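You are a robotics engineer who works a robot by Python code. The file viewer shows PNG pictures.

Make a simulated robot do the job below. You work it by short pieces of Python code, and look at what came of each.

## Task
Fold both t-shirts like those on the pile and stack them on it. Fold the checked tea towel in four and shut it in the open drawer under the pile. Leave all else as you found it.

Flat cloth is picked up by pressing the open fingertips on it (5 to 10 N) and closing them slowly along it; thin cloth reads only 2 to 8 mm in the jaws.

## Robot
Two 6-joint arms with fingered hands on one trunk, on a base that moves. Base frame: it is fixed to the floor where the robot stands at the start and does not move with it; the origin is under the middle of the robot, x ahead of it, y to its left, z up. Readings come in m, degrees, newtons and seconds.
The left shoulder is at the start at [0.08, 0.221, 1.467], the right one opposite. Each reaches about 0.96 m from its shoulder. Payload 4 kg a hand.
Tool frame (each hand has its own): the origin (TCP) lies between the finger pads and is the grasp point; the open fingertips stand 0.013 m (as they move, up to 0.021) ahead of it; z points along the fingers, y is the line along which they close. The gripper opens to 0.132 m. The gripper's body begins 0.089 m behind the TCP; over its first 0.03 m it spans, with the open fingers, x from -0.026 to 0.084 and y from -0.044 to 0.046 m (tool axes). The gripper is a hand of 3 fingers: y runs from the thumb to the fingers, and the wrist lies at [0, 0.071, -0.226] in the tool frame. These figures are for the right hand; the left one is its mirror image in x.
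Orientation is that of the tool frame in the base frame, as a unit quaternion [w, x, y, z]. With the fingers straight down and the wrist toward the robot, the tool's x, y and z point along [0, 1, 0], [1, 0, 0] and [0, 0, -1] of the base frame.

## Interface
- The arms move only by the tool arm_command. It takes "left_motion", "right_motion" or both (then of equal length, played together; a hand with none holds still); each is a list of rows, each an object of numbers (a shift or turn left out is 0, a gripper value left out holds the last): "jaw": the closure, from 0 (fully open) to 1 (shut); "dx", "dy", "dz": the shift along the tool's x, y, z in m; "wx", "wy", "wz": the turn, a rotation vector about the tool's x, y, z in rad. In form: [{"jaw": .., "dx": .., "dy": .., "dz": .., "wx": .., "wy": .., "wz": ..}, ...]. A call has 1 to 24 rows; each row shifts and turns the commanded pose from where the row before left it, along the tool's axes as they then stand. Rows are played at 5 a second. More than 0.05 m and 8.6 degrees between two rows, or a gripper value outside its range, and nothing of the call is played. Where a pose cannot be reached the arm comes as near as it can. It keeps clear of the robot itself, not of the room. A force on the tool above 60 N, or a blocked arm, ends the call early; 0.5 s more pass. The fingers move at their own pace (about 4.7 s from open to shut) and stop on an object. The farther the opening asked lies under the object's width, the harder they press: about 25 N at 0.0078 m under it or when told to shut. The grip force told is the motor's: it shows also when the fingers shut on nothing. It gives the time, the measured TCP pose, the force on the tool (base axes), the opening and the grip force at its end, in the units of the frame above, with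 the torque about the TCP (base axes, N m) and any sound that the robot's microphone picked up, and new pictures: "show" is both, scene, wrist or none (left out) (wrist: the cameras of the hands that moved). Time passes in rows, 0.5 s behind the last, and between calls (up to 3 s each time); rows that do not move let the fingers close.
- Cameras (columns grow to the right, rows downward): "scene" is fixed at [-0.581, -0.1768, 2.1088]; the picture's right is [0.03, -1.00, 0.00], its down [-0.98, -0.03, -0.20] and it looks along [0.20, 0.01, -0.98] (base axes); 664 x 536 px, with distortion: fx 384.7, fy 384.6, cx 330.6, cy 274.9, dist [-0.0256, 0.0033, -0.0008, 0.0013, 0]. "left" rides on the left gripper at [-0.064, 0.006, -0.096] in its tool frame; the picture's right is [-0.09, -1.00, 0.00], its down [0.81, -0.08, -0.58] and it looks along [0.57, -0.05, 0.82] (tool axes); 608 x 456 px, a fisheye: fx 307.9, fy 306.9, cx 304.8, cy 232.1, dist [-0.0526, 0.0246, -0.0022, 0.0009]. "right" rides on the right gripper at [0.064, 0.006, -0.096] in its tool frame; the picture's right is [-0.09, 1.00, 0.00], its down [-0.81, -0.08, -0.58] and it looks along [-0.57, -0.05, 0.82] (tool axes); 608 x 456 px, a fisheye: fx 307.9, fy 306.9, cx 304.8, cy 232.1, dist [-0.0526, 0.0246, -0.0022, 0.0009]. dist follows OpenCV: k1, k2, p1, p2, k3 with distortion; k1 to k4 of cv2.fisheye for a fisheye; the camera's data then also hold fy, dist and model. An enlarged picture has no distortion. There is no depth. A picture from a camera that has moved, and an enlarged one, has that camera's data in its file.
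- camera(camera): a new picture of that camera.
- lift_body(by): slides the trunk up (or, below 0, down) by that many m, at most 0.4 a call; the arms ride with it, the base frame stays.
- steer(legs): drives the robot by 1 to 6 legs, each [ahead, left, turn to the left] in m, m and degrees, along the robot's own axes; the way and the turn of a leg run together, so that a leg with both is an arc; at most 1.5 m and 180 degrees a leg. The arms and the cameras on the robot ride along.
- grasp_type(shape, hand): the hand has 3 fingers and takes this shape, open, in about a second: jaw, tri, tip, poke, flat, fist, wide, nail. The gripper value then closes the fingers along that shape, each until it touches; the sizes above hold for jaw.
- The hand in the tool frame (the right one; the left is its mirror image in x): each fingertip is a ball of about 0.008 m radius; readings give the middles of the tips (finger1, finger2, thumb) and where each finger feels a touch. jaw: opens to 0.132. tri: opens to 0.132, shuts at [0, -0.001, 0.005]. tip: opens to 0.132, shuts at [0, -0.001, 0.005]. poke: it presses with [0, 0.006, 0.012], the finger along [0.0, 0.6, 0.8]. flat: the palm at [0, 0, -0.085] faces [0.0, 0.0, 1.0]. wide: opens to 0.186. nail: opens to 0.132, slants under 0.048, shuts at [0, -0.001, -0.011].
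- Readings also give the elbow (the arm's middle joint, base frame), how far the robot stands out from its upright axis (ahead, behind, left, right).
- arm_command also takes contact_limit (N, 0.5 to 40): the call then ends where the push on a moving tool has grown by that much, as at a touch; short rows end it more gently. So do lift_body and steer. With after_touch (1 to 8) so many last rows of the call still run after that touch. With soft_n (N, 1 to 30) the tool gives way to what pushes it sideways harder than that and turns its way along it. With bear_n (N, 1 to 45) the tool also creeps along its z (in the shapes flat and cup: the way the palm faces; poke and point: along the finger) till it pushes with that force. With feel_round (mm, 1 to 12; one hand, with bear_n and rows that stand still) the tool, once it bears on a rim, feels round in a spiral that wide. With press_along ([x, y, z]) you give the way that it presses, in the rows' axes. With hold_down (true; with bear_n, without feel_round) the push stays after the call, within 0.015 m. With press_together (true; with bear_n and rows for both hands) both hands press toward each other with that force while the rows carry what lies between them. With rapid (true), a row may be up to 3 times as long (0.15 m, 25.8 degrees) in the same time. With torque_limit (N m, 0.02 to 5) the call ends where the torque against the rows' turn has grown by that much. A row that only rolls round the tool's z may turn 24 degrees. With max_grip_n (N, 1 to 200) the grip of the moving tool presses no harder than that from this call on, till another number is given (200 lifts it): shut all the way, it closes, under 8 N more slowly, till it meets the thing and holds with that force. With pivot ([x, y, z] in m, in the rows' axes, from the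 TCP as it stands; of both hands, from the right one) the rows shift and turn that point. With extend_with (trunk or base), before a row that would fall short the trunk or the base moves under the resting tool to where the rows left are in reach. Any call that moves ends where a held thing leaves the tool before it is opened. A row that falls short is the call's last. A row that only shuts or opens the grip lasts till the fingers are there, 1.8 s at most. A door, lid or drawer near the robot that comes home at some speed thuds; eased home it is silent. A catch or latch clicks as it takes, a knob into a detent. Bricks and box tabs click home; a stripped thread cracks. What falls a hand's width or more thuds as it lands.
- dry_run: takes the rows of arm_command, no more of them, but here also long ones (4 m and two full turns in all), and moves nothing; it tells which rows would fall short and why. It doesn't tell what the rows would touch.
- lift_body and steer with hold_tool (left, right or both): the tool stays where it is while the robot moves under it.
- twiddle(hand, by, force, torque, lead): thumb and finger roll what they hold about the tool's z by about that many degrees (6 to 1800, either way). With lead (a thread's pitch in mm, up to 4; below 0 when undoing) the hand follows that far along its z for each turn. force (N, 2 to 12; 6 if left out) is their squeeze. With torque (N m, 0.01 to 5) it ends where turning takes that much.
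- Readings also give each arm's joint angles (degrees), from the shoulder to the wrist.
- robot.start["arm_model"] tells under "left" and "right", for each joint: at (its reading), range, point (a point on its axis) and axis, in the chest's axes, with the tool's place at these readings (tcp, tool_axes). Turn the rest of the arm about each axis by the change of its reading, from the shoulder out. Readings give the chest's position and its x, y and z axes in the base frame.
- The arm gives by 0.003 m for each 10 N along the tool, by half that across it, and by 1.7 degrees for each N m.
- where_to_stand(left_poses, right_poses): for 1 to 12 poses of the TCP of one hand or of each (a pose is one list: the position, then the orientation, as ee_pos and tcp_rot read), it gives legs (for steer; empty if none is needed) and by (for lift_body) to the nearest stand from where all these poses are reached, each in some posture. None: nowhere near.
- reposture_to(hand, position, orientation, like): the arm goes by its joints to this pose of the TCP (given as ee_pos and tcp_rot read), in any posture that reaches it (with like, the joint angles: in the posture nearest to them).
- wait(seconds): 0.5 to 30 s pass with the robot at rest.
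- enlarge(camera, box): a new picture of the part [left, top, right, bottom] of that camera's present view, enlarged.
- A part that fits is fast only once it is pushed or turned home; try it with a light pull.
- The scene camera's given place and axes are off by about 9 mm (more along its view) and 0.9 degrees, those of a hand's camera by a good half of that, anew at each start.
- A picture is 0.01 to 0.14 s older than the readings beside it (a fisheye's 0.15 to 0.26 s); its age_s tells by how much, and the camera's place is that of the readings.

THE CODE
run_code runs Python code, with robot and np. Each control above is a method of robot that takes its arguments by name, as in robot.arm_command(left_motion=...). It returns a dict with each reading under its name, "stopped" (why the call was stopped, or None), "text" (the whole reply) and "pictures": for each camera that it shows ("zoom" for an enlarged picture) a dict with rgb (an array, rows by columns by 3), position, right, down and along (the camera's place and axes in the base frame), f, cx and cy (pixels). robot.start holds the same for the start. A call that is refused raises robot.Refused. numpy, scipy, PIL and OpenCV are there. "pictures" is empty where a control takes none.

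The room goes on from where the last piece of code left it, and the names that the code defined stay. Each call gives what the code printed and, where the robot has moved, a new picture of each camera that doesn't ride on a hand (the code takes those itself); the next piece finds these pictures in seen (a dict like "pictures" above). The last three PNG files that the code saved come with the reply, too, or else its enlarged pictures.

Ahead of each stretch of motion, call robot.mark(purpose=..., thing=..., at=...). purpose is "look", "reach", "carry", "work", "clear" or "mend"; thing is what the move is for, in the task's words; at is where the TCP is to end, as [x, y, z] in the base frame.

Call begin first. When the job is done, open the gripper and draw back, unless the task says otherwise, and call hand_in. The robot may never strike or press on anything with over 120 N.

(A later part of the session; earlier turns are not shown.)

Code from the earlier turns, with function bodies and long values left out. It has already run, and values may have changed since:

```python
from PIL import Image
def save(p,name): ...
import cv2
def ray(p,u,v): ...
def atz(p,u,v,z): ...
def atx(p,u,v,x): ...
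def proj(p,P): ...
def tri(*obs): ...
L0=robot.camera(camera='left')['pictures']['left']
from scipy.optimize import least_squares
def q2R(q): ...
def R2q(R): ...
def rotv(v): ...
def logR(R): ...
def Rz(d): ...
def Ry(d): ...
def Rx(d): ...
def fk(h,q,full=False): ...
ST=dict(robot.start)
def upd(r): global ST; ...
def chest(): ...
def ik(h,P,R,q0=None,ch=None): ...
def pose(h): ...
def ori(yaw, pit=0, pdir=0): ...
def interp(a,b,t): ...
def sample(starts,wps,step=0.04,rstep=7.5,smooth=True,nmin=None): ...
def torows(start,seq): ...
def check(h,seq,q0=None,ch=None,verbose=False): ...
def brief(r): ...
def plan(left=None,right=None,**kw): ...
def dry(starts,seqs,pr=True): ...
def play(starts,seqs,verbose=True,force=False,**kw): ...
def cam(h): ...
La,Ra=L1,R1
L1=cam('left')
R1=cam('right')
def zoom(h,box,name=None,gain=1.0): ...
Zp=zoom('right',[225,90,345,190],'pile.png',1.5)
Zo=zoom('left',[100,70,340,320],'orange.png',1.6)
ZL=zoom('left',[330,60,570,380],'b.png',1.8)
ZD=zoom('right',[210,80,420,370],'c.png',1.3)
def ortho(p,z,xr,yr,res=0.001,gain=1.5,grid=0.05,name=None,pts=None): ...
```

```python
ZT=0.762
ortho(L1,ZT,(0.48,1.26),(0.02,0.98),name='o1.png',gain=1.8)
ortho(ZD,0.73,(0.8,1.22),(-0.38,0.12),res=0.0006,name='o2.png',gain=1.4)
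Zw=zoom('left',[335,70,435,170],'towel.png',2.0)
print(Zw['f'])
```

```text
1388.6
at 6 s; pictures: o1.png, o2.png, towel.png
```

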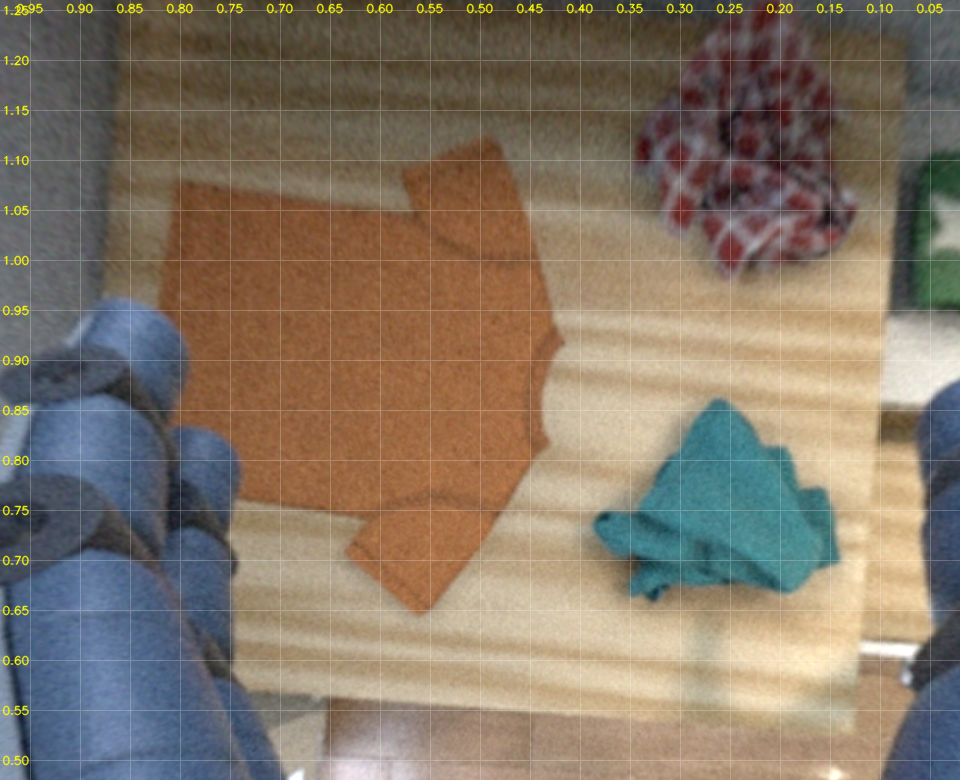

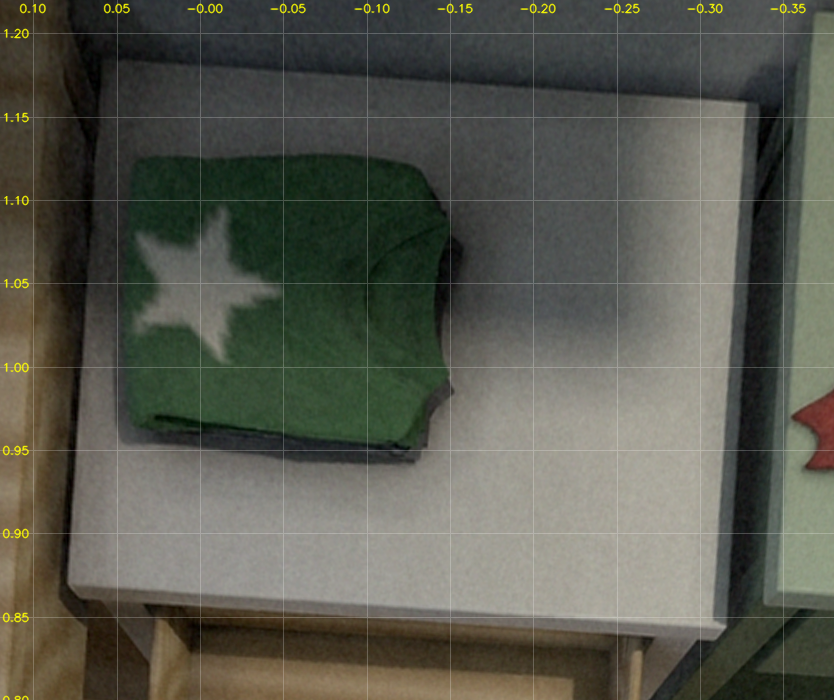

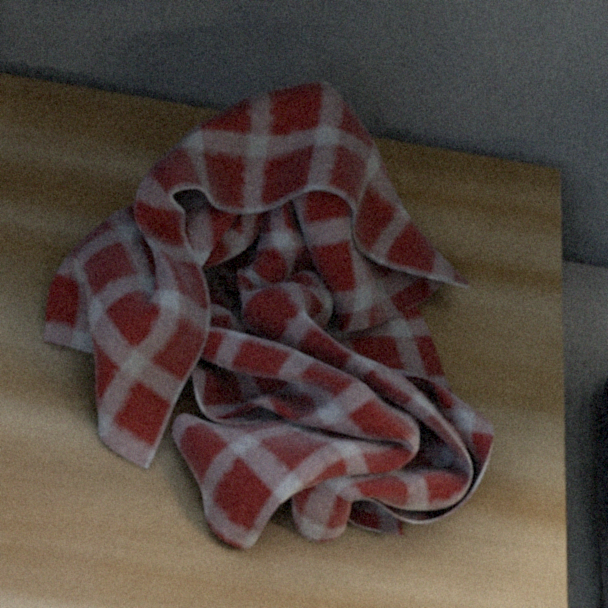

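```python
import time
def ikbest(h,P,R,ch,seeds=None):
    best=None
    s=1 if h=='left' else -1
    for q0 in seeds or ([0,20,0,80,0,-90,0],[0,20,0,80,40,-70,110],[0,20,0,80,-40,-70,-110]):
        q,e=ik(h,P,R,q0,ch)
        if best is None or e<best[1]: best=(q,e)
        if e<1e-4: break
    return best
t0=time.time()
for H in (1.25,1.35,1.45):
    print('H',H)
    for yaw in (0,30,60,90,135,165):
        s=''
        for d in np.arange(0.15,0.80,0.05):
            q,e=ikbest('left',[0.0777+d,0.221,0.775],ori(yaw),(np.array([0,0,H]),np.eye(3)),seeds=[[0,20,0,80,20*(yaw>0),-80,yaw]])
            s+=f' {d:.2f}:'+(f'{q[5]:4.0f}' if e<1e-3 else '   x')
        print(f'{yaw:4d}',s)
print(time.time()-t0)
print('sill',tri((L1,508,35),(R1,217,4)))
```

```text
H 1.25
   0  0.15:   x 0.20:   x 0.25:   x 0.30:   x 0.35:   x 0.40:   x 0.45:   x 0.50:   x 0.55:   x 0.60:   x 0.65:   x 0.70:   x 0.75:   x
  30  0.15:   x 0.20:   x 0.25:   x 0.30:   x 0.35:   x 0.40:   x 0.45:   x 0.50:   x 0.55:   x 0.60:   x 0.65:   x 0.70:   x 0.75:   x
  60  0.15:   x 0.20:   x 0.25:   x 0.30:   x 0.35:   x 0.40:   x 0.45:   x 0.50:   x 0.55:   x 0.60:-115 0.65:   x 0.70:   x 0.75:   x
  90  0.15:   x 0.20:   x 0.25:   x 0.30:   x 0.35:   x 0.40:   x 0.45:-114 0.50:-111 0.55:-107 0.60:-102 0.65: -94 0.70:   x 0.75:   x
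 135  0.15:   x 0.20: -90 0.25: -91 0.30: -92 0.35: -92 0.40: -91 0.45: -89 0.50: -87 0.55: -84 0.60: -80 0.65: -74 0.70: -66 0.75:   x
 165  0.15:   x 0.20: -71 0.25: -75 0.30: -78 0.35: -79 0.40: -80 0.45: -79 0.50: -77 0.55: -74 0.60: -70 0.65: -65 0.70: -57 0.75:   x
H 1.35
   0  0.15:   x 0.20:   x 0.25:   x 0.30:   x 0.35:   x 0.40:   x 0.45:   x 0.50:   x 0.55:   x 0.60:   x 0.65:   x 0.70:   x 0.75:   x
  30  0.15:   x 0.20:   x 0.25:   x 0.30:   x 0.35:   x 0.40:   x 0.45:   x 0.50:   x 0.55:-115 0.60:   x 0.65:   x 0.70:   x 0.75:   x
  60  0.15:   x 0.20:   x 0.25:   x 0.30:   x 0.35:   x 0.40:   x 0.45:   x 0.50:-114 0.55:-108 0.60:   x 0.65:   x 0.70:   x 0.75:   x
  90  0.15:-109 0.20:-108 0.25:-107 0.30:-107 0.35:-106 0.40:-104 0.45:-102 0.50: -99 0.55: -95 0.60: -88 0.65:   x 0.70:   x 0.75:   x
 135  0.15: -77 0.20: -76 0.25: -76 0.30: -77 0.35: -77 0.40: -76 0.45: -75 0.50: -73 0.55: -70 0.60: -66 0.65: -59 0.70:   x 0.75:   x
 165  0.15: -50 0.20: -54 0.25: -58 0.30: -61 0.35: -62 0.40: -63 0.45: -63 0.50: -61 0.55: -58 0.60: -54 0.65: -48 0.70: -30 0.75:   x
H 1.45
   0  0.15:   x 0.20:   x 0.25:   x 0.30:   x 0.35:   x 0.40:   x 0.45:-114 0.50:   x 0.55:   x 0.60:   x 0.65:   x 0.70:   x 0.75:   x
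  30  0.15:   x 0.20:   x 0.25:   x 0.30:   x 0.35:   x 0.40:   x 0.45:-111 0.50: -97 0.55:   x 0.60:   x 0.65:   x 0.70:   x 0.75:   x
  60  0.15:-110 0.20:-110 0.25:-110 0.30:-110 0.35:-108 0.40:-106 0.45:-103 0.50: -96 0.55:   x 0.60:   x 0.65:   x 0.70:   x 0.75:   x
  90  0.15: -96 0.20: -95 0.25: -95 0.30: -94 0.35: -93 0.40: -91 0.45: -88 0.50: -84 0.55: -76 0.60:   x 0.65:   x 0.70:   x 0.75:   x
 135  0.15: -66 0.20: -63 0.25: -63 0.30: -63 0.35: -63 0.40: -62 0.45: -61 0.50: -59 0.55: -55 0.60: -47 0.65:   x 0.70:   x 0.75:   x
 165  0.15: -38 0.20: -40 0.25: -43 0.30: -45 0.35: -46 0.40: -47 0.45: -46 0.50: -44 0.55: -41 0.60: -35 0.65:   x 0.70:   x 0.75:   x
4.936540365219116
sill (array([1.163 , 0.0272, 1.0645]), [0.0071, 0.0071])
at 6 s; pictures: none, as the robot has not moved
```

```python
for n,(u,v) in dict(hemfar=(156,112),slfar_tip=(282,100),slfar_u=(241,108),armpit_far=(243,122),neck_far=(306,174),neck_near=(296,221),slnear_tip=(222,303),slnear_u=(188,267),tabFL=(162,60),tabL=(120,150),tabN=(135,331)).items():
    print(n,atz(L1,u,v,ZT))
print('hemnear R1',atz(R1,18,262,ZT),'hemfar R1',atz(R1,40,178,ZT),'tabNL',atz(R1,8,318,ZT),'tabFL',atz(R1,52,131,ZT))
print('base',tri((L0,396,109),(Ra,81,265)))
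zb=0.27
for uv in[(348,95),(430,165),(490,128),(507,20),(500,172)]: print(atz(L0,*uv,zb))
def chest_at(x,y,hd,H): return np.array([x,y,H]),Rz(hd)
for stand in [(0.38,0.49,-4,1.30),(0.42,0.49,-4,1.32)]:
  ch=chest_at(*stand);print(stand)
  for h,p,R in [('left',[1.065,0.765,0.775],ori(-178,10,90)),('right',[1.105,0.52,0.775],ori(180)),('left',[0.93,0.785,0.78],ori(-180,30,0)),('right',[0.81,0.56,0.78],ori(172,30,0)),
              ('left',[0.77,0.80,0.775],ori(-175,12,90)),('right',[0.66,0.57,0.775],ori(165)),('left',[0.90,0.785,0.78],ori(-175,25,180)),('right',[0.95,0.53,0.78],ori(175,25,180))]:
    s=-1 if h=='left' else 1
    q,e=ik(h,p,R,[0,20,0,80,0,-70,-150 if True else 0],ch)
    print(h,p,q.round(),round(e,4))
```

```text
hemfar [1.0802 0.8012 0.762 ]
slfar_tip [1.1216 0.4846 0.762 ]
slfar_u [1.0895 0.5792 0.762 ]
armpit_far [1.0467 0.5674 0.762 ]
neck_far [0.9207 0.4164 0.762 ]
neck_near [0.8159 0.4305 0.762 ]
slnear_tip [0.6459 0.5579 0.762 ]
slnear_u [0.7075 0.6326 0.762 ]
tabFL [1.2874 0.8567 0.762 ]
tabL [0.9676 0.8691 0.762 ]
tabN [0.566  0.7349 0.762 ]
hemnear R1 [0.7695 0.8274 0.762 ] hemfar R1 [1.0592 0.7913 0.762 ] tabNL [0.5849 0.8701 0.762 ] tabFL [1.2614 0.8182 0.762 ]
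base (array([0.1647, 0.1173, 0.305 ]), [0.0017, 0.0017])
[0.2458 0.1111 0.27  ]
[0.0531 0.227  0.27  ]
[-0.0691  0.1165  0.27  ]
[-0.0554 -0.1276  0.27  ]
[-0.1359  0.2108  0.27  ]
(0.38, 0.49, -4, 1.3)
left [1.065, 0.765, 0.775] [   4.   23.    0.   77.  -17.  -60. -172.] 0.0254
right [1.105, 0.52, 0.775] [ -27.   50.    0.   31.  -21.  -46. -147.] 0.0
left [0.93, 0.785, 0.78] [  10.  -15.    0.  112.  -10.  -26. -172.] 0.0381
right [0.81, 0.56, 0.78] [ -62.   -3.    0.  102.  -64.  -69. -105.] 0.0
left [0.77, 0.8, 0.775] [   5.  -24.    0.  127.  -22.  -61. -172.] 0.0318
right [0.66, 0.57, 0.775] [ -69.   -3.    0.  112.  -40.  -99. -110.] 0.0
left [0.9, 0.785, 0.78] [  10.   14.    0.   94.   -7.  -92. -172.] 0.0456
right [0.95, 0.53, 0.78] [ -31.   38.    0.   56.  -10.  -82. -149.] 0.0
(0.42, 0.49, -4, 1.32)
left [1.065, 0.765, 0.775] [   3.   16.    0.   84.  -17.  -60. -172.] 0.0251
right [1.105, 0.52, 0.775] [ -29.   40.    0.   47.  -20.  -52. -148.] 0.0
left [0.93, 0.785, 0.78] [  10.  -21.    0.  113.  -11.  -21. -172.] 0.0382
right [0.81, 0.56, 0.78] [-67.  -6.   0. 102. -67. -72. -99.] 0.0
left [0.77, 0.8, 0.775] [   6.  -31.    0.  128.  -21.  -56. -172.] 0.028
right [0.66, 0.57, 0.775] [ -75.   -5.    0.  111.  -41. -100. -103.] 0.0
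left [0.9, 0.785, 0.78] [  10.    7.    0.   99.   -8.  -90. -172.] 0.0469
right [0.95, 0.53, 0.78] [ -33.   31.    0.   65.  -10.  -84. -147.] 0.0
at 6 s; pictures: none, as the robot has not moved
```

```python
def fkw(h,q,ch=None):
    c,C=ch if ch is not None else chest()
    p,A=fk(h,q);return c+C@p,C@A
def jpath(goals,jaw=None,nmin=1,step=0.045,rstep=8.0):
    """goals: hand -> list of joint vectors (via points); joint-space path as pose rows"""
    starts={h:pose(h) for h in goals}
    for n in range(nmin,120):
        out={};ok=True
        for h,G in goals.items():
            Q=np.array([ST[h+'_joint angles']]+list(G),float);ts=np.linspace(0,1,len(Q))
            p0,R0_=fkw(h,Q[0]);dp=starts[h][0]-p0;dR=logR(R0_.T@starts[h][1])
            seq=[];pr=starts[h]
            for i in range(1,n+1):
                t=i/n;q=np.array([np.interp(t,ts,Q[:,k]) for k in range(7)])
                p,R=fkw(h,q);p=p+dp*(1-t);R=R@rotv(dR*(1-t))
                if np.linalg.norm(p-pr[0])>step or np.degrees(np.linalg.norm(logR(pr[1].T@R)))>rstep: ok=False;break
                seq.append([p,R,None if jaw is None else jaw.get(h)]);pr=(p,R)
            if not ok: break
            out[h]=seq
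        if ok: return starts,out
qL,e=ik('left',[0.52,0.19,1.15],ori(150,10),[0,20,0,100,20,-90,150]);print(qL,e)
qR,e=ik('right',[0.55,-0.08,1.15],ori(160,10),[0,20,0,100,-20,-90,-150]);print(qR,e)
st,sq=jpath({'left':[qL],'right':[qR]},jaw={'left':0.68,'right':0.68})
print(len(sq['left']))
for a,b in list(zip(sq['left'],sq['right']))[::3]: print(a[0],b[0],b[1][:,2],np.linalg.norm(a[0]-b[0]).round(3))
print(dry(st,sq))
```

```text
[  0.5453  11.118    0.     133.3374  19.3047 -98.0753 158.5089] 1.4729021309887753e-10
[ -24.2116   18.0083    0.      122.3738  -30.2257  -97.6777 -150.4856] 3.2687891765412453e-10
33
[0.6588 0.4328 1.2132] [ 0.6668 -0.1211  1.2273] [ 0.8353 -0.0189 -0.5494] 0.554
[0.6529 0.4098 1.1986] [ 0.6823 -0.1164  1.251 ] [ 0.9386 -0.0247 -0.3441] 0.53
[0.6445 0.387  1.1862] [ 0.6892 -0.0998  1.2726] [ 0.9856  0.058  -0.1589] 0.496
[0.6341 0.3641 1.1758] [ 0.6878 -0.0743  1.2862] [ 0.9775  0.2078 -0.0352] 0.455
[0.6219 0.3413 1.1674] [ 0.679  -0.0448  1.288 ] [ 0.9213  0.3888 -0.0007] 0.409
[0.6084 0.3184 1.1607] [ 0.6642 -0.0175  1.2768] [ 0.8276  0.5576 -0.064 ] 0.36
[0.5938 0.2955 1.1557] [0.6452 0.0018 1.2544] [ 0.7092  0.672  -0.2132] 0.314
[0.5784 0.2726 1.1521] [0.624  0.0087 1.2249] [ 0.5789  0.6997 -0.4186] 0.278
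[0.5626 0.2497 1.1499] [0.602  0.0009 1.1941] [ 0.4486  0.6246 -0.6392] 0.256
[0.5466 0.2271 1.1489] [ 0.5807 -0.0211  1.1682] [ 0.3286  0.4495 -0.8306] 0.251
[0.5306 0.2047 1.1492] [ 0.5614 -0.0542  1.1527] [ 0.2274  0.1958 -0.9539] 0.261
True
at 6 s; pictures: scene
```

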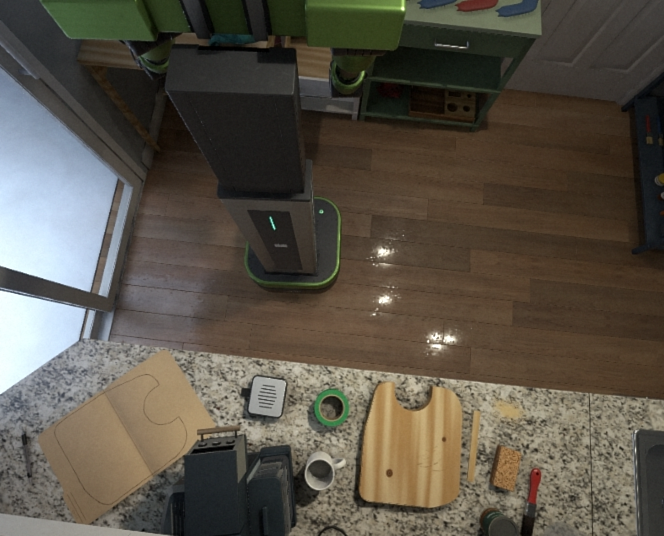

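```python
Zt_R=zoom('right',[90,220,200,330]);Zw_R=zoom('right',[120,85,220,185])
t0=time.time()
robot.mark(purpose='reach',thing='orange t-shirt',at=[0.92,0.67,1.15])
r=play(st,sq)
print(time.time()-t0)
r=upd(robot.steer(legs=[[0.17,0.49,0],[0.23,0,-4]]))
print(r['text']);print(time.time()-t0)
L2=cam('left');R2=cam('right');save(L2,'l.png');save(R2,'r.png')
```

```text
t=15.5 stopped=None
 left p=[0.5209, 0.1893, 1.1511] F=[-0.4, 0.0, 0.4] gap=0.0412 gf=0.1 q=[0.5, 11.3, 0.0, 133.5, 19.0, -98.4, 159.0]
 right p=[0.5498, -0.0798, 1.1504] F=[-0.6, -0.5, -0.1] gap=0.0422 gf=0.1 q=[-24.4, 17.9, 0.0, 122.8, -30.4, -97.9, -150.5]
7.785438776016235
time_s: 20.6
left_ee_pos: [0.9312, 0.6346, 1.1503]
left_tcp_rot: [0.071, -0.473, 0.877, -0.045]
left_force: [-0.9, -0.2, 0.3]
left_ft_torque: [0.0, -0.11, 0.02]
left_finger_gap: 0.0412
left_finger_force: 0.0
left_shape: jaw
left_fingertips: [[-0.0113, 0.0296, 0.0044], [0.0119, 0.0291, 0.0056], [-0.0005, -0.0297, 0.0037]]
left_joint angles: [0.5, 11.4, 0.0, 133.4, 19.0, -98.4, 159.0]
left_elbow: [0.602, 0.689, 1.107]
right_ee_pos: [0.9418, 0.3639, 1.1498]
right_tcp_rot: [0.07, -0.544, 0.835, -0.051]
right_force: [-0.9, -1.4, -0.6]
right_ft_torque: [0.23, -0.18, 0.07]
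right_finger_gap: 0.0422
right_finger_force: 0.2
right_shape: jaw
right_fingertips: [[0.0121, 0.0289, 0.005], [-0.0121, 0.0283, 0.005], [0.0001, -0.0304, 0.0039]]
right_joint angles: [-24.4, 17.9, 0.0, 122.8, -30.3, -97.9, -150.5]
right_elbow: [0.604, 0.308, 1.122]
trunk travel left (down, up): [-0.719, 0.121]
robot x, y, heading: [0.3992, 0.4803, -3.9]
stands out: [0.61, 0.29, 0.29, 0.32]
chest position: [0.4022, 0.4807, 1.4665]
chest axes: [[0.9978, -0.0663, -0.0036], [0.0663, 0.9978, -0.0004], [0.0036, 0.0002, 1.0]]
12.378517389297485
at 21 s; pictures: scene, l.png, r.png
```

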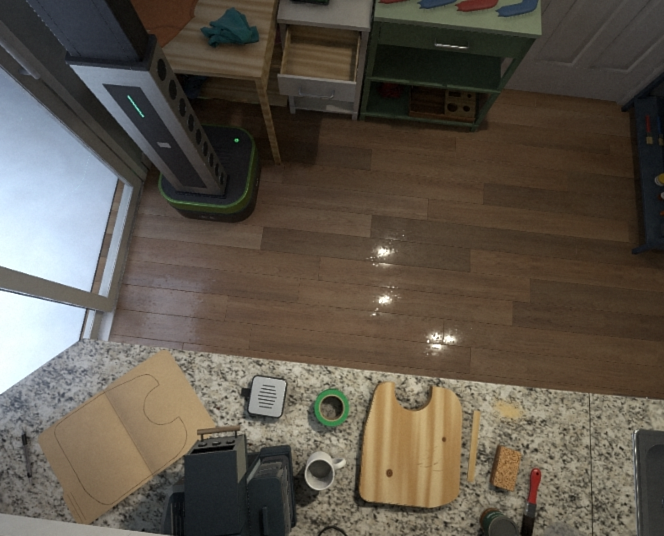

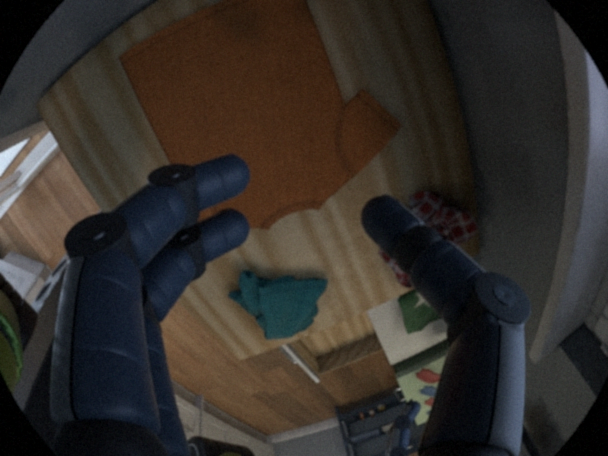

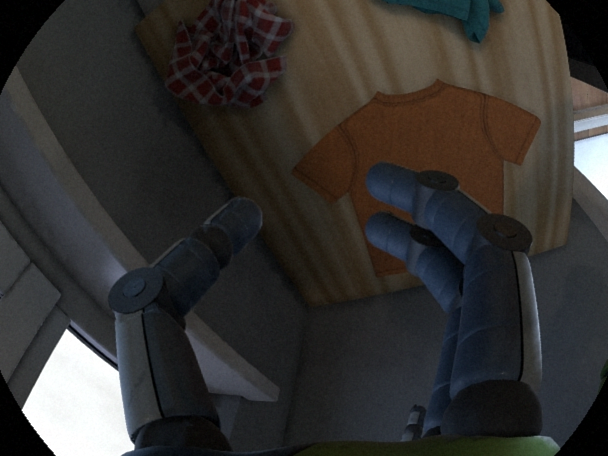

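```python
ZL2=zoom('left',[110,0,410,250],'a.png',2.2)
ZR2=zoom('right',[280,50,560,300],'b.png',2.0)
for z in (ZL2,ZR2): print(z['f'],z['cx'],z['cy'],z['along'])
a=ortho(L2,ZT,(0.55,1.3),(0.35,0.95),gain=2.2);b=ortho(R2,ZT,(0.55,1.3),(0.35,0.95),gain=2.2)
Image.fromarray(np.hstack([a,b])).save('c.png')
```

```text
403.8 417.8 539.7 [-0.1304 -0.5179 -0.8454]
401.9 37.5 445.1 [ 0.4177  0.4931 -0.7632]
at 21 s; pictures: a.png, b.png, c.png
```

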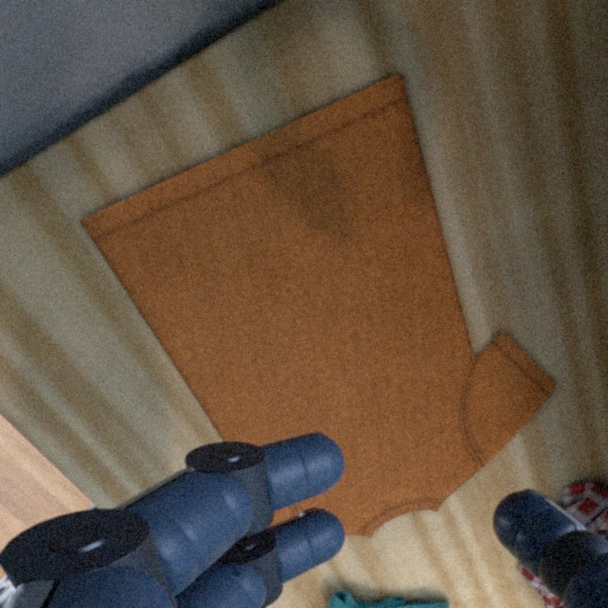

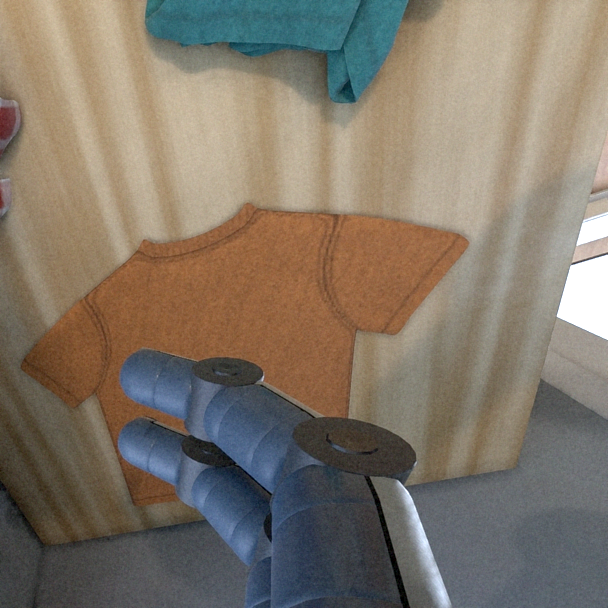

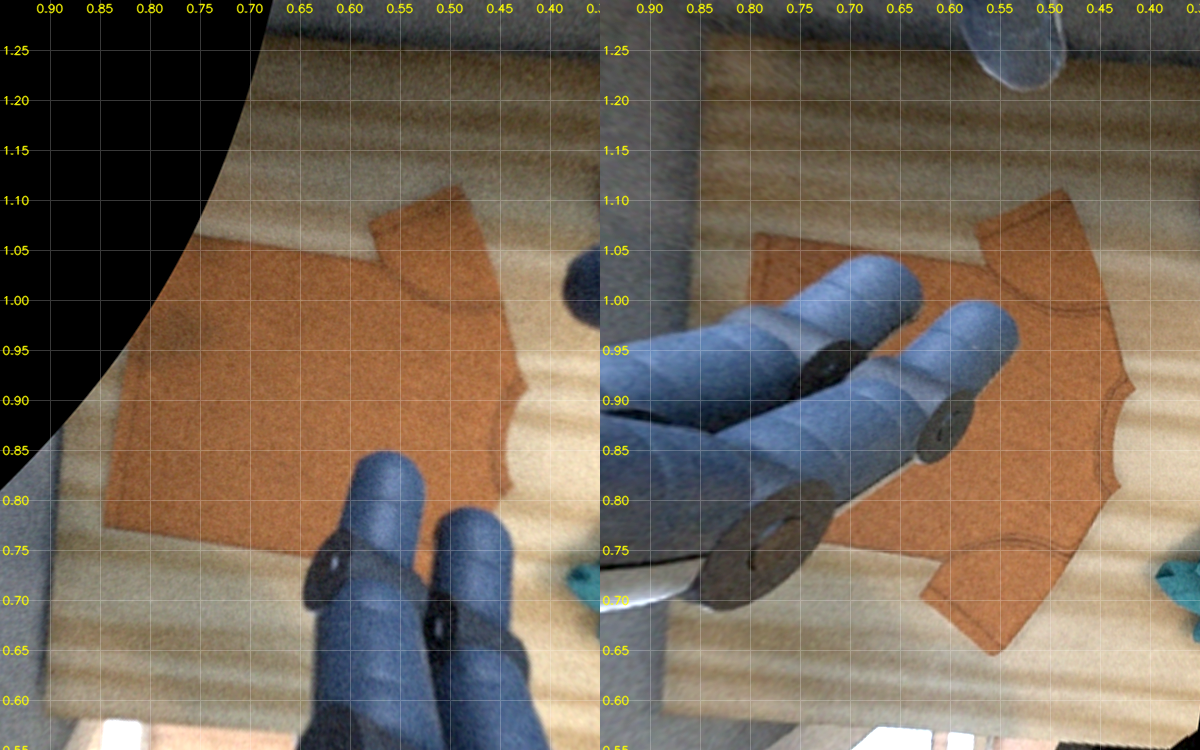

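```python
OBS=[]
def add(h,p,w,**pts):
    for n,uv in pts.items(): OBS.append((h,p,n,uv,w))
add('left',Zo,1,hemfar=(211,155),slfar_u=(402,166),slfar_tip=(483,151),neck_far=(530,306),neck_near=(512,387),slnear_tip=(366,547),slnear_u=(302,480),armpit_near=(326,445),armpit_far=(407,197),tabFL=(203,21))
add('left',ZL2,1,hemnear=(81,220),hemfar=(401,73),slfar_u=(501,331),slfar_tip=(557,385),neck_far=(438,513),neck_near=(366,537),armpit_far=(473,352))
add('right',ZR2,1,slfar_tip=(21,366),slfar_u=(73,407),neck_far=(144,240),neck_near=(250,202),slnear_tip=(469,241),slnear_u=(396,335),armpit_near=(356,331),hemfar=(135,505),armpit_far=(96,391),tabFL=(44,544),tabNL=(516,468))
add('right',R1,0.5,slnear_tip=(61,307),slnear_u=(47,285),slfar_tip=(102,146),hemfar=(40,178),hemnear=(18,262),tabNR=(203,372),tabNL=(8,318))
add('left',L1,0.5,tabNR=(438,369))
add('left',ZL,0.7,tabFR=(204,156),tabNR=(208,517),_chFR=(366,204),_chNR=(391,343),_star=(262,239),_tc=(192,402),neck_far=(34,270))
add('right',ZD,1,tabFR=(137,33),_chFR=(452,51),_chNR=(475,276),_star=(238,146),_tc=(60,432),_dR=(457,512),_dL=(153,510))
add('left',La,0.5,_dR=(556,18),_dL=(398,73));add('right',Ra,0.5,_dR=(326,165),_dL=(154,55))
CAL={'left':np.zeros(6),'right':np.zeros(6)}
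def corr(h,p,c=None):
    c=CAL[h] if c is None else c
    Rm=np.array([p['right'],p['down'],p['along']]).T
    q=dict(p);R2_=Rm@rotv(c[:3]);q['position']=np.array(p['position'])+Rm@c[3:]
    q['right'],q['down'],q['along']=R2_.T
    return q
def BA(zfix=None):
    names=sorted({o[2] for o in OBS});x0=[0]*12+[ZT]
    for n in names:
        ob=[(o[1],*o[3]) for o in OBS if o[2]==n]
        x0+=list(tri(*ob)[0] if len(ob)>1 else atz(*ob[0],ZT))
    def f(x):
        res=list(x[0:3]/0.006)+list(x[3:6]/0.003)+list(x[6:9]/0.006)+list(x[9:12]/0.003)
        if zfix: res.append((x[12]-zfix)/0.0005)
        for i,n in enumerate(names):
            if n[0]!='_': res.append((x[15+3*i]-x[12])/0.001)
        for h,p,n,uv,w in OBS:
            i=names.index(n);q=corr(h,p,x[0:6] if h=='left' else x[6:12])
            res+=list((proj(q,x[13+3*i:16+3*i])[0]-uv)/1.5*(1 if w>=0.7 else 0.8))
        return np.array(res)
    s=least_squares(f,np.array(x0,float),loss='soft_l1')
    print('rms',np.sqrt(np.mean(s.fun**2)),'max',np.abs(s.fun).max(),s.x[:13])
    return s.x,{n:s.x[13+3*i:16+3*i] for i,n in enumerate(names)}
x,PT=BA()
CAL={'left':x[:6],'right':x[6:12]}
for n in PT: print(n,PT[n])
```

```text
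rms 0.6848355929589207 max 2.241135753890679 [-0.0085 -0.0004 -0.0047 -0.0011  0.0003  0.0038 -0.0002  0.0022  0.0011 -0.0022  0.0013 -0.006   0.7616]
_chFR [ 1.1853 -0.3479  0.7008]
_chNR [ 0.8526 -0.3265  0.7009]
_dL [0.6083 0.0721 0.6783]
_dR [ 0.5864 -0.271   0.676 ]
_star [ 1.0416 -0.0506  0.7347]
_tc [0.6923 0.1438 0.77  ]
armpit_far [1.0351 0.5692 0.7613]
armpit_near [0.7343 0.6135 0.7616]
hemfar [1.0668 0.7976 0.7617]
hemnear [0.7704 0.8415 0.7616]
neck_far [0.9098 0.4151 0.7619]
neck_near [0.8082 0.4302 0.7618]
slfar_tip [1.1114 0.4876 0.7616]
slfar_u [1.0736 0.5773 0.7619]
slnear_tip [0.6375 0.5596 0.7614]
slnear_u [0.6982 0.6328 0.7616]
tabFL [1.2657 0.849  0.7614]
tabFR [1.2106 0.0745 0.7617]
tabNL [0.5793 0.8977 0.7616]
tabNR [0.5217 0.1264 0.7616]
at 21 s; pictures: none, as the robot has not moved
```

```python
def cam(h): return corr(h,robot.camera(camera=h)['pictures'][h])
_zoom=zoom
def zoom(h,box,name=None,gain=1.0):
    p=_zoom(h,box,name,gain); return corr(h,p) if h in CAL else p
ZT=0.7616
def jawof(g): return 1-g/0.132
N0=(PT['neck_far']+PT['neck_near'])[:2]/2;Hm=(PT['hemfar']+PT['hemnear'])[:2]/2
U=(Hm-N0)/np.linalg.norm(Hm-N0);V=np.array([U[1],-U[0]]);AZ=np.degrees(np.arctan2(V[1],V[0]));print(N0,U,V,AZ)
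def W(u,v,z): return np.r_[N0+u*U+v*V,z]
def UV(p): return np.array([(np.array(p[:2])-N0)@U,(np.array(p[:2])-N0)@V])
for n in PT: print(n,UV(PT[n])) if n[0] in 'ahns' else 0
robot.mark(purpose='reach',thing='orange t-shirt, far side',at=list(W(0.36,0.125,0.79)))
r=upd(robot.lift_body(by=-0.15));brief(r)
G=0.03;half=G/2+0.009
pL=W(0.36,0.150-0.003-half,0.80);RL=ori(180+AZ,7,90)
cuff=PT['slfar_tip']*0.65+PT['slfar_u']*0.35
RR=ori(185);pR=cuff+RR[:,1]*(0.004+half);pR[2]=0.80
st,sq=plan(left=[(pL+[-0.02,-0.02,0.05],RL,jawof(G)),(pL,RL)],right=[(pR+[-0.02,-0.02,0.05],RR,jawof(G)),(pR,RR)],step=[0.04,0.02])
print({h:check(h,sq[h]) for h in sq})
r=play(st,sq)
L3=cam('left');R3=cam('right')
zoom('left',[180,100,440,330],'a.png',2.0);zoom('right',[180,100,440,330],'b.png',2.0)
```

```text
[0.859  0.4227] [0.1484 0.9889] [ 0.9889 -0.1484] -8.535791749752528
armpit_far [0.171  0.1524]
armpit_near [ 0.1702 -0.1517]
hemfar [0.4016 0.1498]
hemnear [ 0.401  -0.1498]
neck_far [0.0001 0.0513]
neck_near [-0.0001 -0.0513]
slfar_tip [0.1017 0.2399]
slfar_u [0.1847 0.1893]
slnear_tip [ 0.1025 -0.2394]
slnear_u [ 0.1839 -0.1903]
t=23.0 stopped=None
 left p=[0.9295, 0.635, 1.0019] F=[-0.6, 0.0, 0.2] gap=0.0412 gf=0.2 q=[0.5, 11.5, 0.0, 133.4, 19.1, -98.5, 159.0]
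 right p=[0.9395, 0.3642, 1.0017] F=[-0.7, -0.8, 0.0] gap=0.0422 gf=0.2 q=[-24.4, 18.0, 0.0, 122.9, -30.4, -98.0, -150.6]
{'left': (0.0, np.float64(5.9), array([ 10.,  15.,   0.,  91.,   4., -67., 163.]), array([  2.,  10.,   0.,  91.,   2., -95., 159.]), array([ 10.,  15.,   0., 129.,  16., -67., 166.])), 'right': (0.0, np.float64(9.1), array([ -29.,   36.,    0.,   59.,  -15.,  -57., -156.]), array([ -29.,   19.,    0.,   59.,  -27.,  -93., -160.]), array([ -25.,   36.,    0.,  116.,  -13.,  -57., -151.]))}
t=26.1 stopped=None
 left p=[1.0336, 0.7607, 0.7987] F=[-0.2, 0.0, 0.2] gap=0.0301 gf=0.0 q=[9.6, 14.9, 0.0, 91.8, 4.2, -67.3, 162.7]
 right p=[1.072, 0.5159, 0.7984] F=[0.4, 0.3, 0.4] gap=0.031 gf=0.0 q=[-29.2, 35.7, 0.0, 59.2, -15.5, -57.6, -155.6]
at 26 s; pictures: scene, a.png, b.png
```

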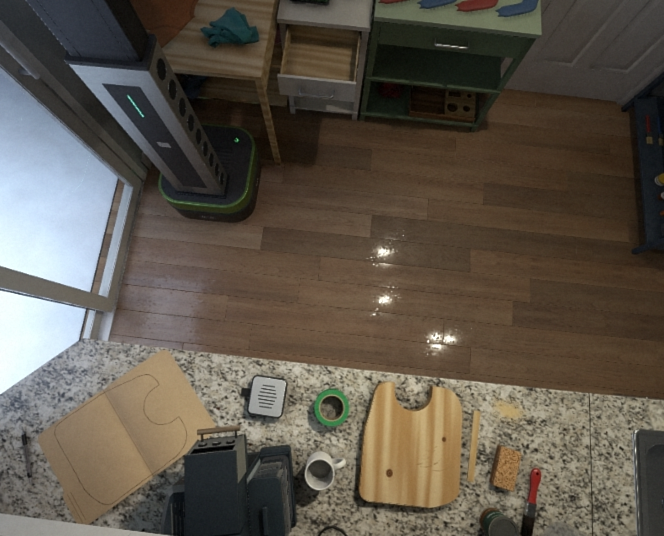

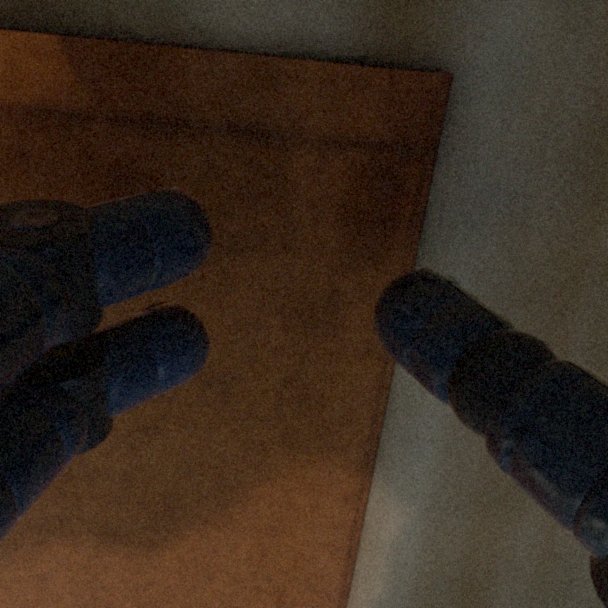

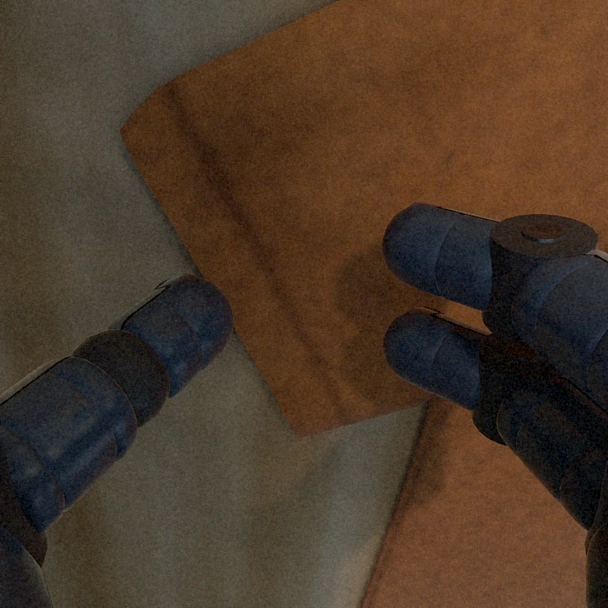

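```python
def tips(h):
    p,R=pose(h);return np.array([p+R@np.array(t) for t in ST[h+'_fingertips']])
def overlay(p,pts,gain=2.0,name=None):
    im=(np.clip(np.asarray(p['rgb'])/255*gain,0,1)**0.8*255).astype('uint8').copy()
    for uv in proj(p,pts): cv2.circle(im,(int(uv[0]),int(uv[1])),5,(255,255,0),1)
    if name: Image.fromarray(im).save(name)
    return im
ims=[]
for h in('left','right'):
    z=zoom(h,[180,100,440,330]);T=tips(h);T2=T.copy();T2[:,2]=ZT
    ims.append(overlay(z,np.vstack([T,T2,[PT['hemfar'],PT['slfar_tip'],PT['slfar_u']]]),3.0));print(T)
Image.fromarray(np.hstack(ims)).save('a.png')
```

```text
[[1.012  0.776  0.7966]
 [1.0099 0.7529 0.7926]
 [1.0579 0.7569 0.7946]]
[[1.0502 0.5022 0.794 ]
 [1.0484 0.5263 0.7932]
 [1.0962 0.5184 0.7944]]
at 26 s; pictures: a.png
```

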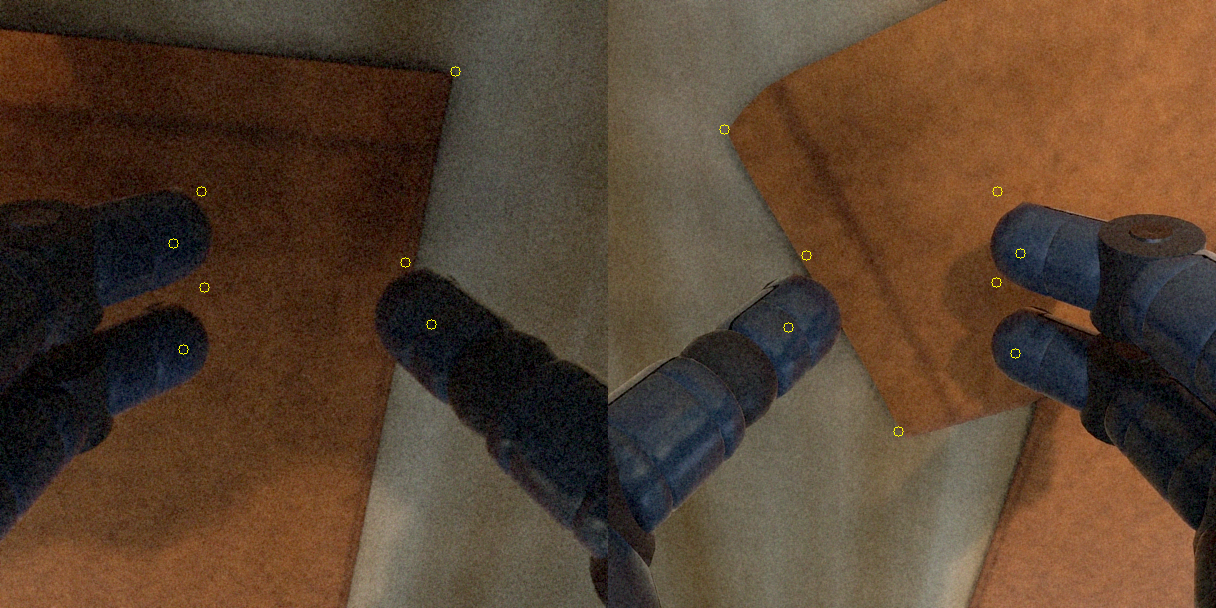

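```python
pl,Rl=pose('left');pr,Rr=pose('right')
pl2=pl+Rl[:,1]*0.001;pl2[2]=0.782;pr2=pr+Rr[:,1]*0.003;pr2[2]=0.782
st,sq=plan(left=[(pl2,Rl)],right=[(pr2,Rr)],step=0.01)
r=play(st,sq)
r=upd(robot.arm_command(left_motion=[{}]*5,right_motion=[{}]*5,bear_n=6));print(r['text'])
```

```text
t=26.9 stopped=None
 left p=[1.0324, 0.7611, 0.782] F=[0.2, 0.1, 0.6] gap=0.0301 gf=0.0 q=[9.7, 14.4, 0.0, 89.7, 4.3, -64.8, 162.4]
 right p=[1.0693, 0.5152, 0.7816] F=[0.1, 0.1, 0.8] gap=0.031 gf=0.1 q=[-29.2, 35.3, 0.0, 57.1, -16.1, -55.2, -154.8]
time_s: 28.5
left_ee_pos: [1.0322, 0.7613, 0.7767]
left_tcp_rot: [0.039, -0.65, 0.758, 0.046]
left_force: [-0.7, -0.9, 5.7]
left_mean force: [-0.35, -0.35, 3.14]
left_ft_torque: [-0.09, 0.14, 0.01]
left_finger_gap: 0.0301
left_finger_force: 0.1
left_shape: jaw
left_fingertips: [[-0.0115, 0.0236, 0.0039], [0.012, 0.0221, 0.0051], [0.0005, -0.0247, 0.0036]]
left_joint angles: [9.7, 14.4, 0.0, 88.6, 4.5, -63.8, 162.3]
left_elbow: [0.621, 0.709, 0.963]
right_ee_pos: [1.0691, 0.5155, 0.7761]
right_tcp_rot: [-0.001, 0.737, -0.676, 0.001]
right_force: [-0.7, 0.0, 6.6]
right_mean force: [-0.6, 0.17, 3.29]
right_ft_torque: [0.05, -0.08, 0.0]
right_finger_gap: 0.0298
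right_finger_force: 0.0
right_shape: jaw
right_fingertips: [[0.0118, 0.0229, 0.0044], [-0.0124, 0.0226, 0.0052], [0.0001, -0.0236, 0.0047]]
right_joint angles: [-29.2, 35.5, 0.0, 55.6, -16.3, -53.8, -154.3]
right_elbow: [0.687, 0.362, 1.034]
left joints allow a turn about the tool's z of: [110.0, 0.0]
right joints allow a turn about the tool's z of: [60.0, -10.0]
trunk travel left (down, up): [-0.569, 0.271]
robot x, y, heading: [0.3991, 0.4803, -3.9]
stands out: [0.73, 0.29, 0.4, 0.32]
chest position: [0.3991, 0.481, 1.3166]
chest axes: [[0.9978, -0.0662, -0.0016], [0.0662, 0.9978, -0.0005], [0.0016, 0.0004, 1.0]]
at 28 s; pictures: scene
```

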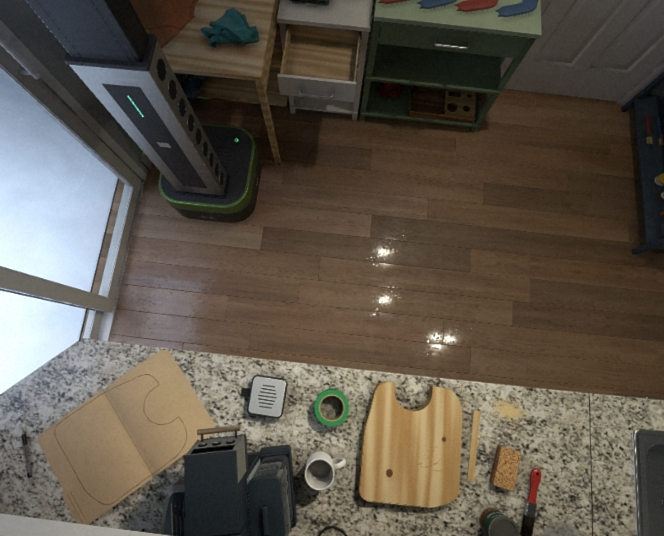

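```python
def close_rows(g0,shift):
    gs=list(np.arange(g0-0.0045,0.0115,-0.0045))
    rows=[dict(jaw=float(jawof(g)),dy=shift*0.0045/g0) for g in gs]
    rest=shift*gs[-1]/g0 if gs else shift
    rows+=[dict(jaw=1.0,dy=rest/3)]*3+[dict(jaw=1.0)]*2
    return rows
robot.mark(purpose='work',thing='orange t-shirt, fold far side in',at=list(W(0.25,0.0,0.79)))
cr=close_rows(0.03,0.012)
r=upd(robot.arm_command(left_motion=cr,right_motion=cr,bear_n=6));print(r['text'])
def look2(box=[180,100,440,330],gain=2.5,name='a.png'):
    ims=[]
    for h in('left','right'):
        z=zoom(h,box);ims.append((np.clip(np.asarray(z['rgb'])/255*gain,0,1)**0.8*255).astype('uint8'))
    Image.fromarray(np.hstack(ims)).save(name)
look2()
```

```text
time_s: 30.9
left_ee_pos: [1.0221, 0.7635, 0.7748]
left_tcp_rot: [0.04, -0.65, 0.758, 0.045]
left_force: [1.0, -0.6, 7.8]
left_mean force: [1.37, -0.66, 6.88]
left_ft_torque: [-0.13, 0.02, 0.01]
left_finger_gap: 0.0081
left_finger_force: 24.7
left_shape: jaw
left_fingertips: [[-0.0118, 0.0019, 0.001], [0.0125, 0.0083, 0.0028], [-0.0002, -0.0031, -0.0009]]
left_joint angles: [10.2, 12.7, 0.0, 90.6, 4.8, -63.8, 161.8]
left_elbow: [0.61, 0.709, 0.959]
right_ee_pos: [1.0573, 0.5143, 0.7735]
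right_tcp_rot: [-0.001, 0.737, -0.676, 0.001]
right_force: [1.7, 0.4, 5.7]
right_mean force: [1.77, 0.27, 6.65]
right_ft_torque: [-0.02, 0.03, -0.01]
right_finger_gap: 0.009
right_finger_force: 25.1
right_shape: jaw
right_fingertips: [[0.0121, 0.0066, 0.0029], [-0.0112, 0.0065, 0.0031], [-0.0001, -0.0042, -0.0015]]
right_joint angles: [-29.7, 33.1, 0.0, 59.3, -16.3, -55.1, -154.2]
right_elbow: [0.675, 0.358, 1.023]
left joints allow a turn about the tool's z of: [100.0, 0.0]
right joints allow a turn about the tool's z of: [60.0, -10.0]
trunk travel left (down, up): [-0.569, 0.271]
robot x, y, heading: [0.3991, 0.4803, -3.9]
stands out: [0.71, 0.29, 0.4, 0.32]
chest position: [0.3994, 0.4808, 1.3166]
chest axes: [[0.9978, -0.0662, -0.0018], [0.0662, 0.9978, -0.0004], [0.0018, 0.0003, 1.0]]
at 31 s; pictures: scene, a.png
```

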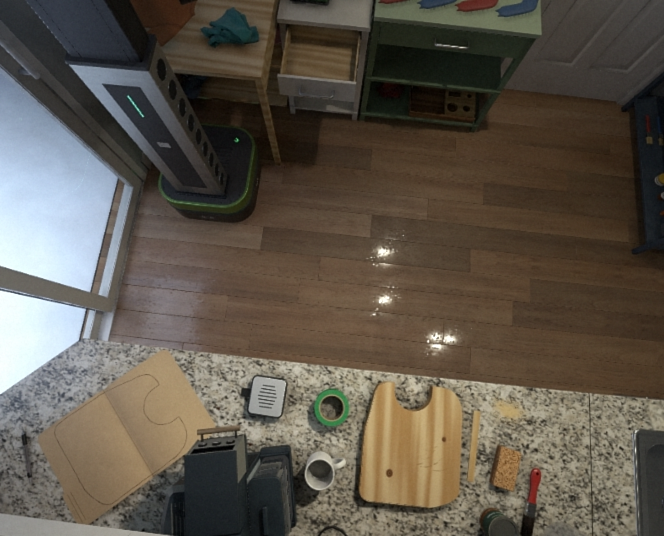

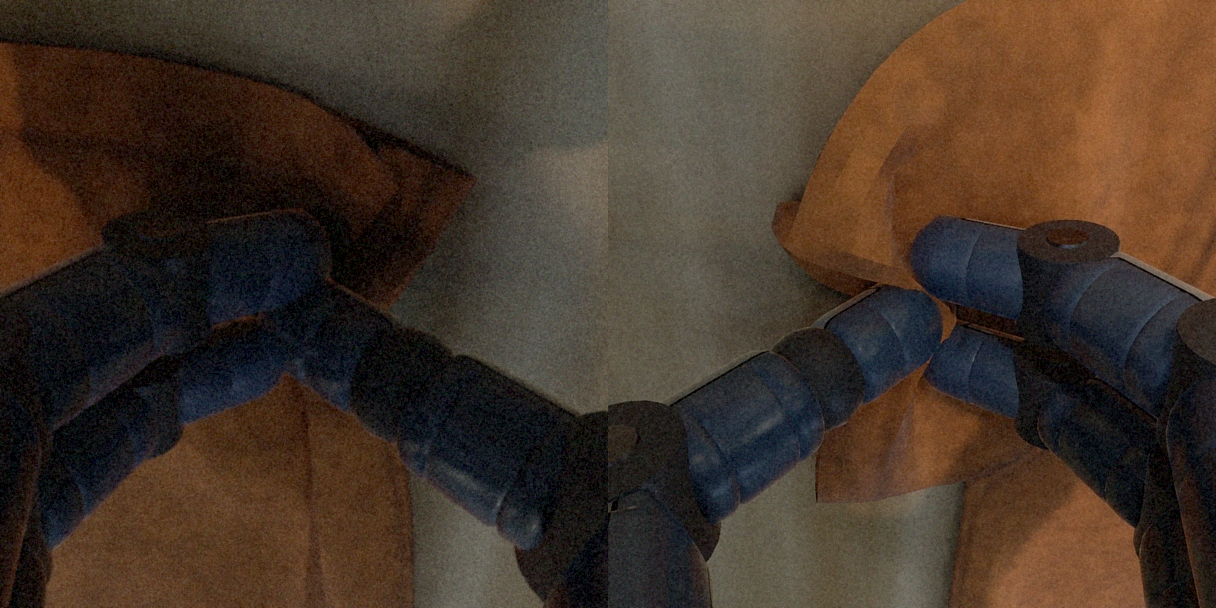

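```python
def arc(h,pend,Rend,peak,n,ease=True):
    p0,R0_=pose(h);pend=np.array(pend,float);seq=[]
    for i in range(1,n+1):
        t=i/n
        a=np.pi*(t if not ease else 0.5*t+0.5*(3*t*t-2*t**3))
        s=0.7*(1-np.cos(a))/2+0.3*a/np.pi
        p=p0+(pend-p0)*s;p[2]+=peak*np.sin(a)
        seq.append([p,R0_@rotv(logR(R0_.T@Rend)*s),None])
    return seq
ul=UV(pose('left')[0]);ur=UV(pose('right')[0]);print(ul,ur)
st={h:pose(h) for h in('left','right')}
sq={'left':arc('left',W(ul[0],0.052,0.787),Ry(-22)@ori(180+AZ-3,5,90),0.028,14),
    'right':arc('right',W(ur[0],-0.016,0.787),Ry(-22)@ori(163),0.075,14)}
print({h:check(h,sq[h]) for h in sq})
r=play(st,sq)
L3=cam('left');R3=cam('right')
def both(gain=2.2,name='a.png'):
    global Lc,Rc
    Lc=cam('left');Rc=cam('right')
    Image.fromarray(np.hstack([(np.clip(np.asarray(z['rgb'])/255*gain,0,1)**0.8*255).astype('uint8') for z in(Lc,Rc)])).save(name)
both();look2(name='b.png')
```

```text
[0.3613 0.1107] [0.12   0.1825]
{'left': (0.0, np.float64(3.1), array([ 16.,  -8.,   0., 109.,  21., -43., 146.]), array([ 10.,  -8.,   0.,  91.,   5., -64., 146.]), array([ 16.,  13.,   0., 110.,  21., -43., 162.])), 'right': (0.0, np.float64(6.5), array([ -55.,    3.,    0.,   98.,  -55.,  -73., -106.]), array([ -55.,    3.,    0.,   62.,  -55.,  -74., -154.]), array([ -30.,   33.,    0.,  103.,  -16.,  -57., -106.]))}
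t=34.4 stopped=None
 left p=[0.9629, 0.7718, 0.7834] F=[-1.0, -0.2, 0.0] gap=0.0056 gf=25.0 q=[15.8, -7.9, 0.0, 108.9, 20.1, -42.8, 146.7]
 right p=[0.8603, 0.5441, 0.7839] F=[-0.6, -1.8, -0.4] gap=0.0084 gf=24.9 q=[-54.8, 2.6, 0.0, 98.0, -54.9, -72.5, -106.3]
at 34 s; pictures: scene, a.png, b.png
```

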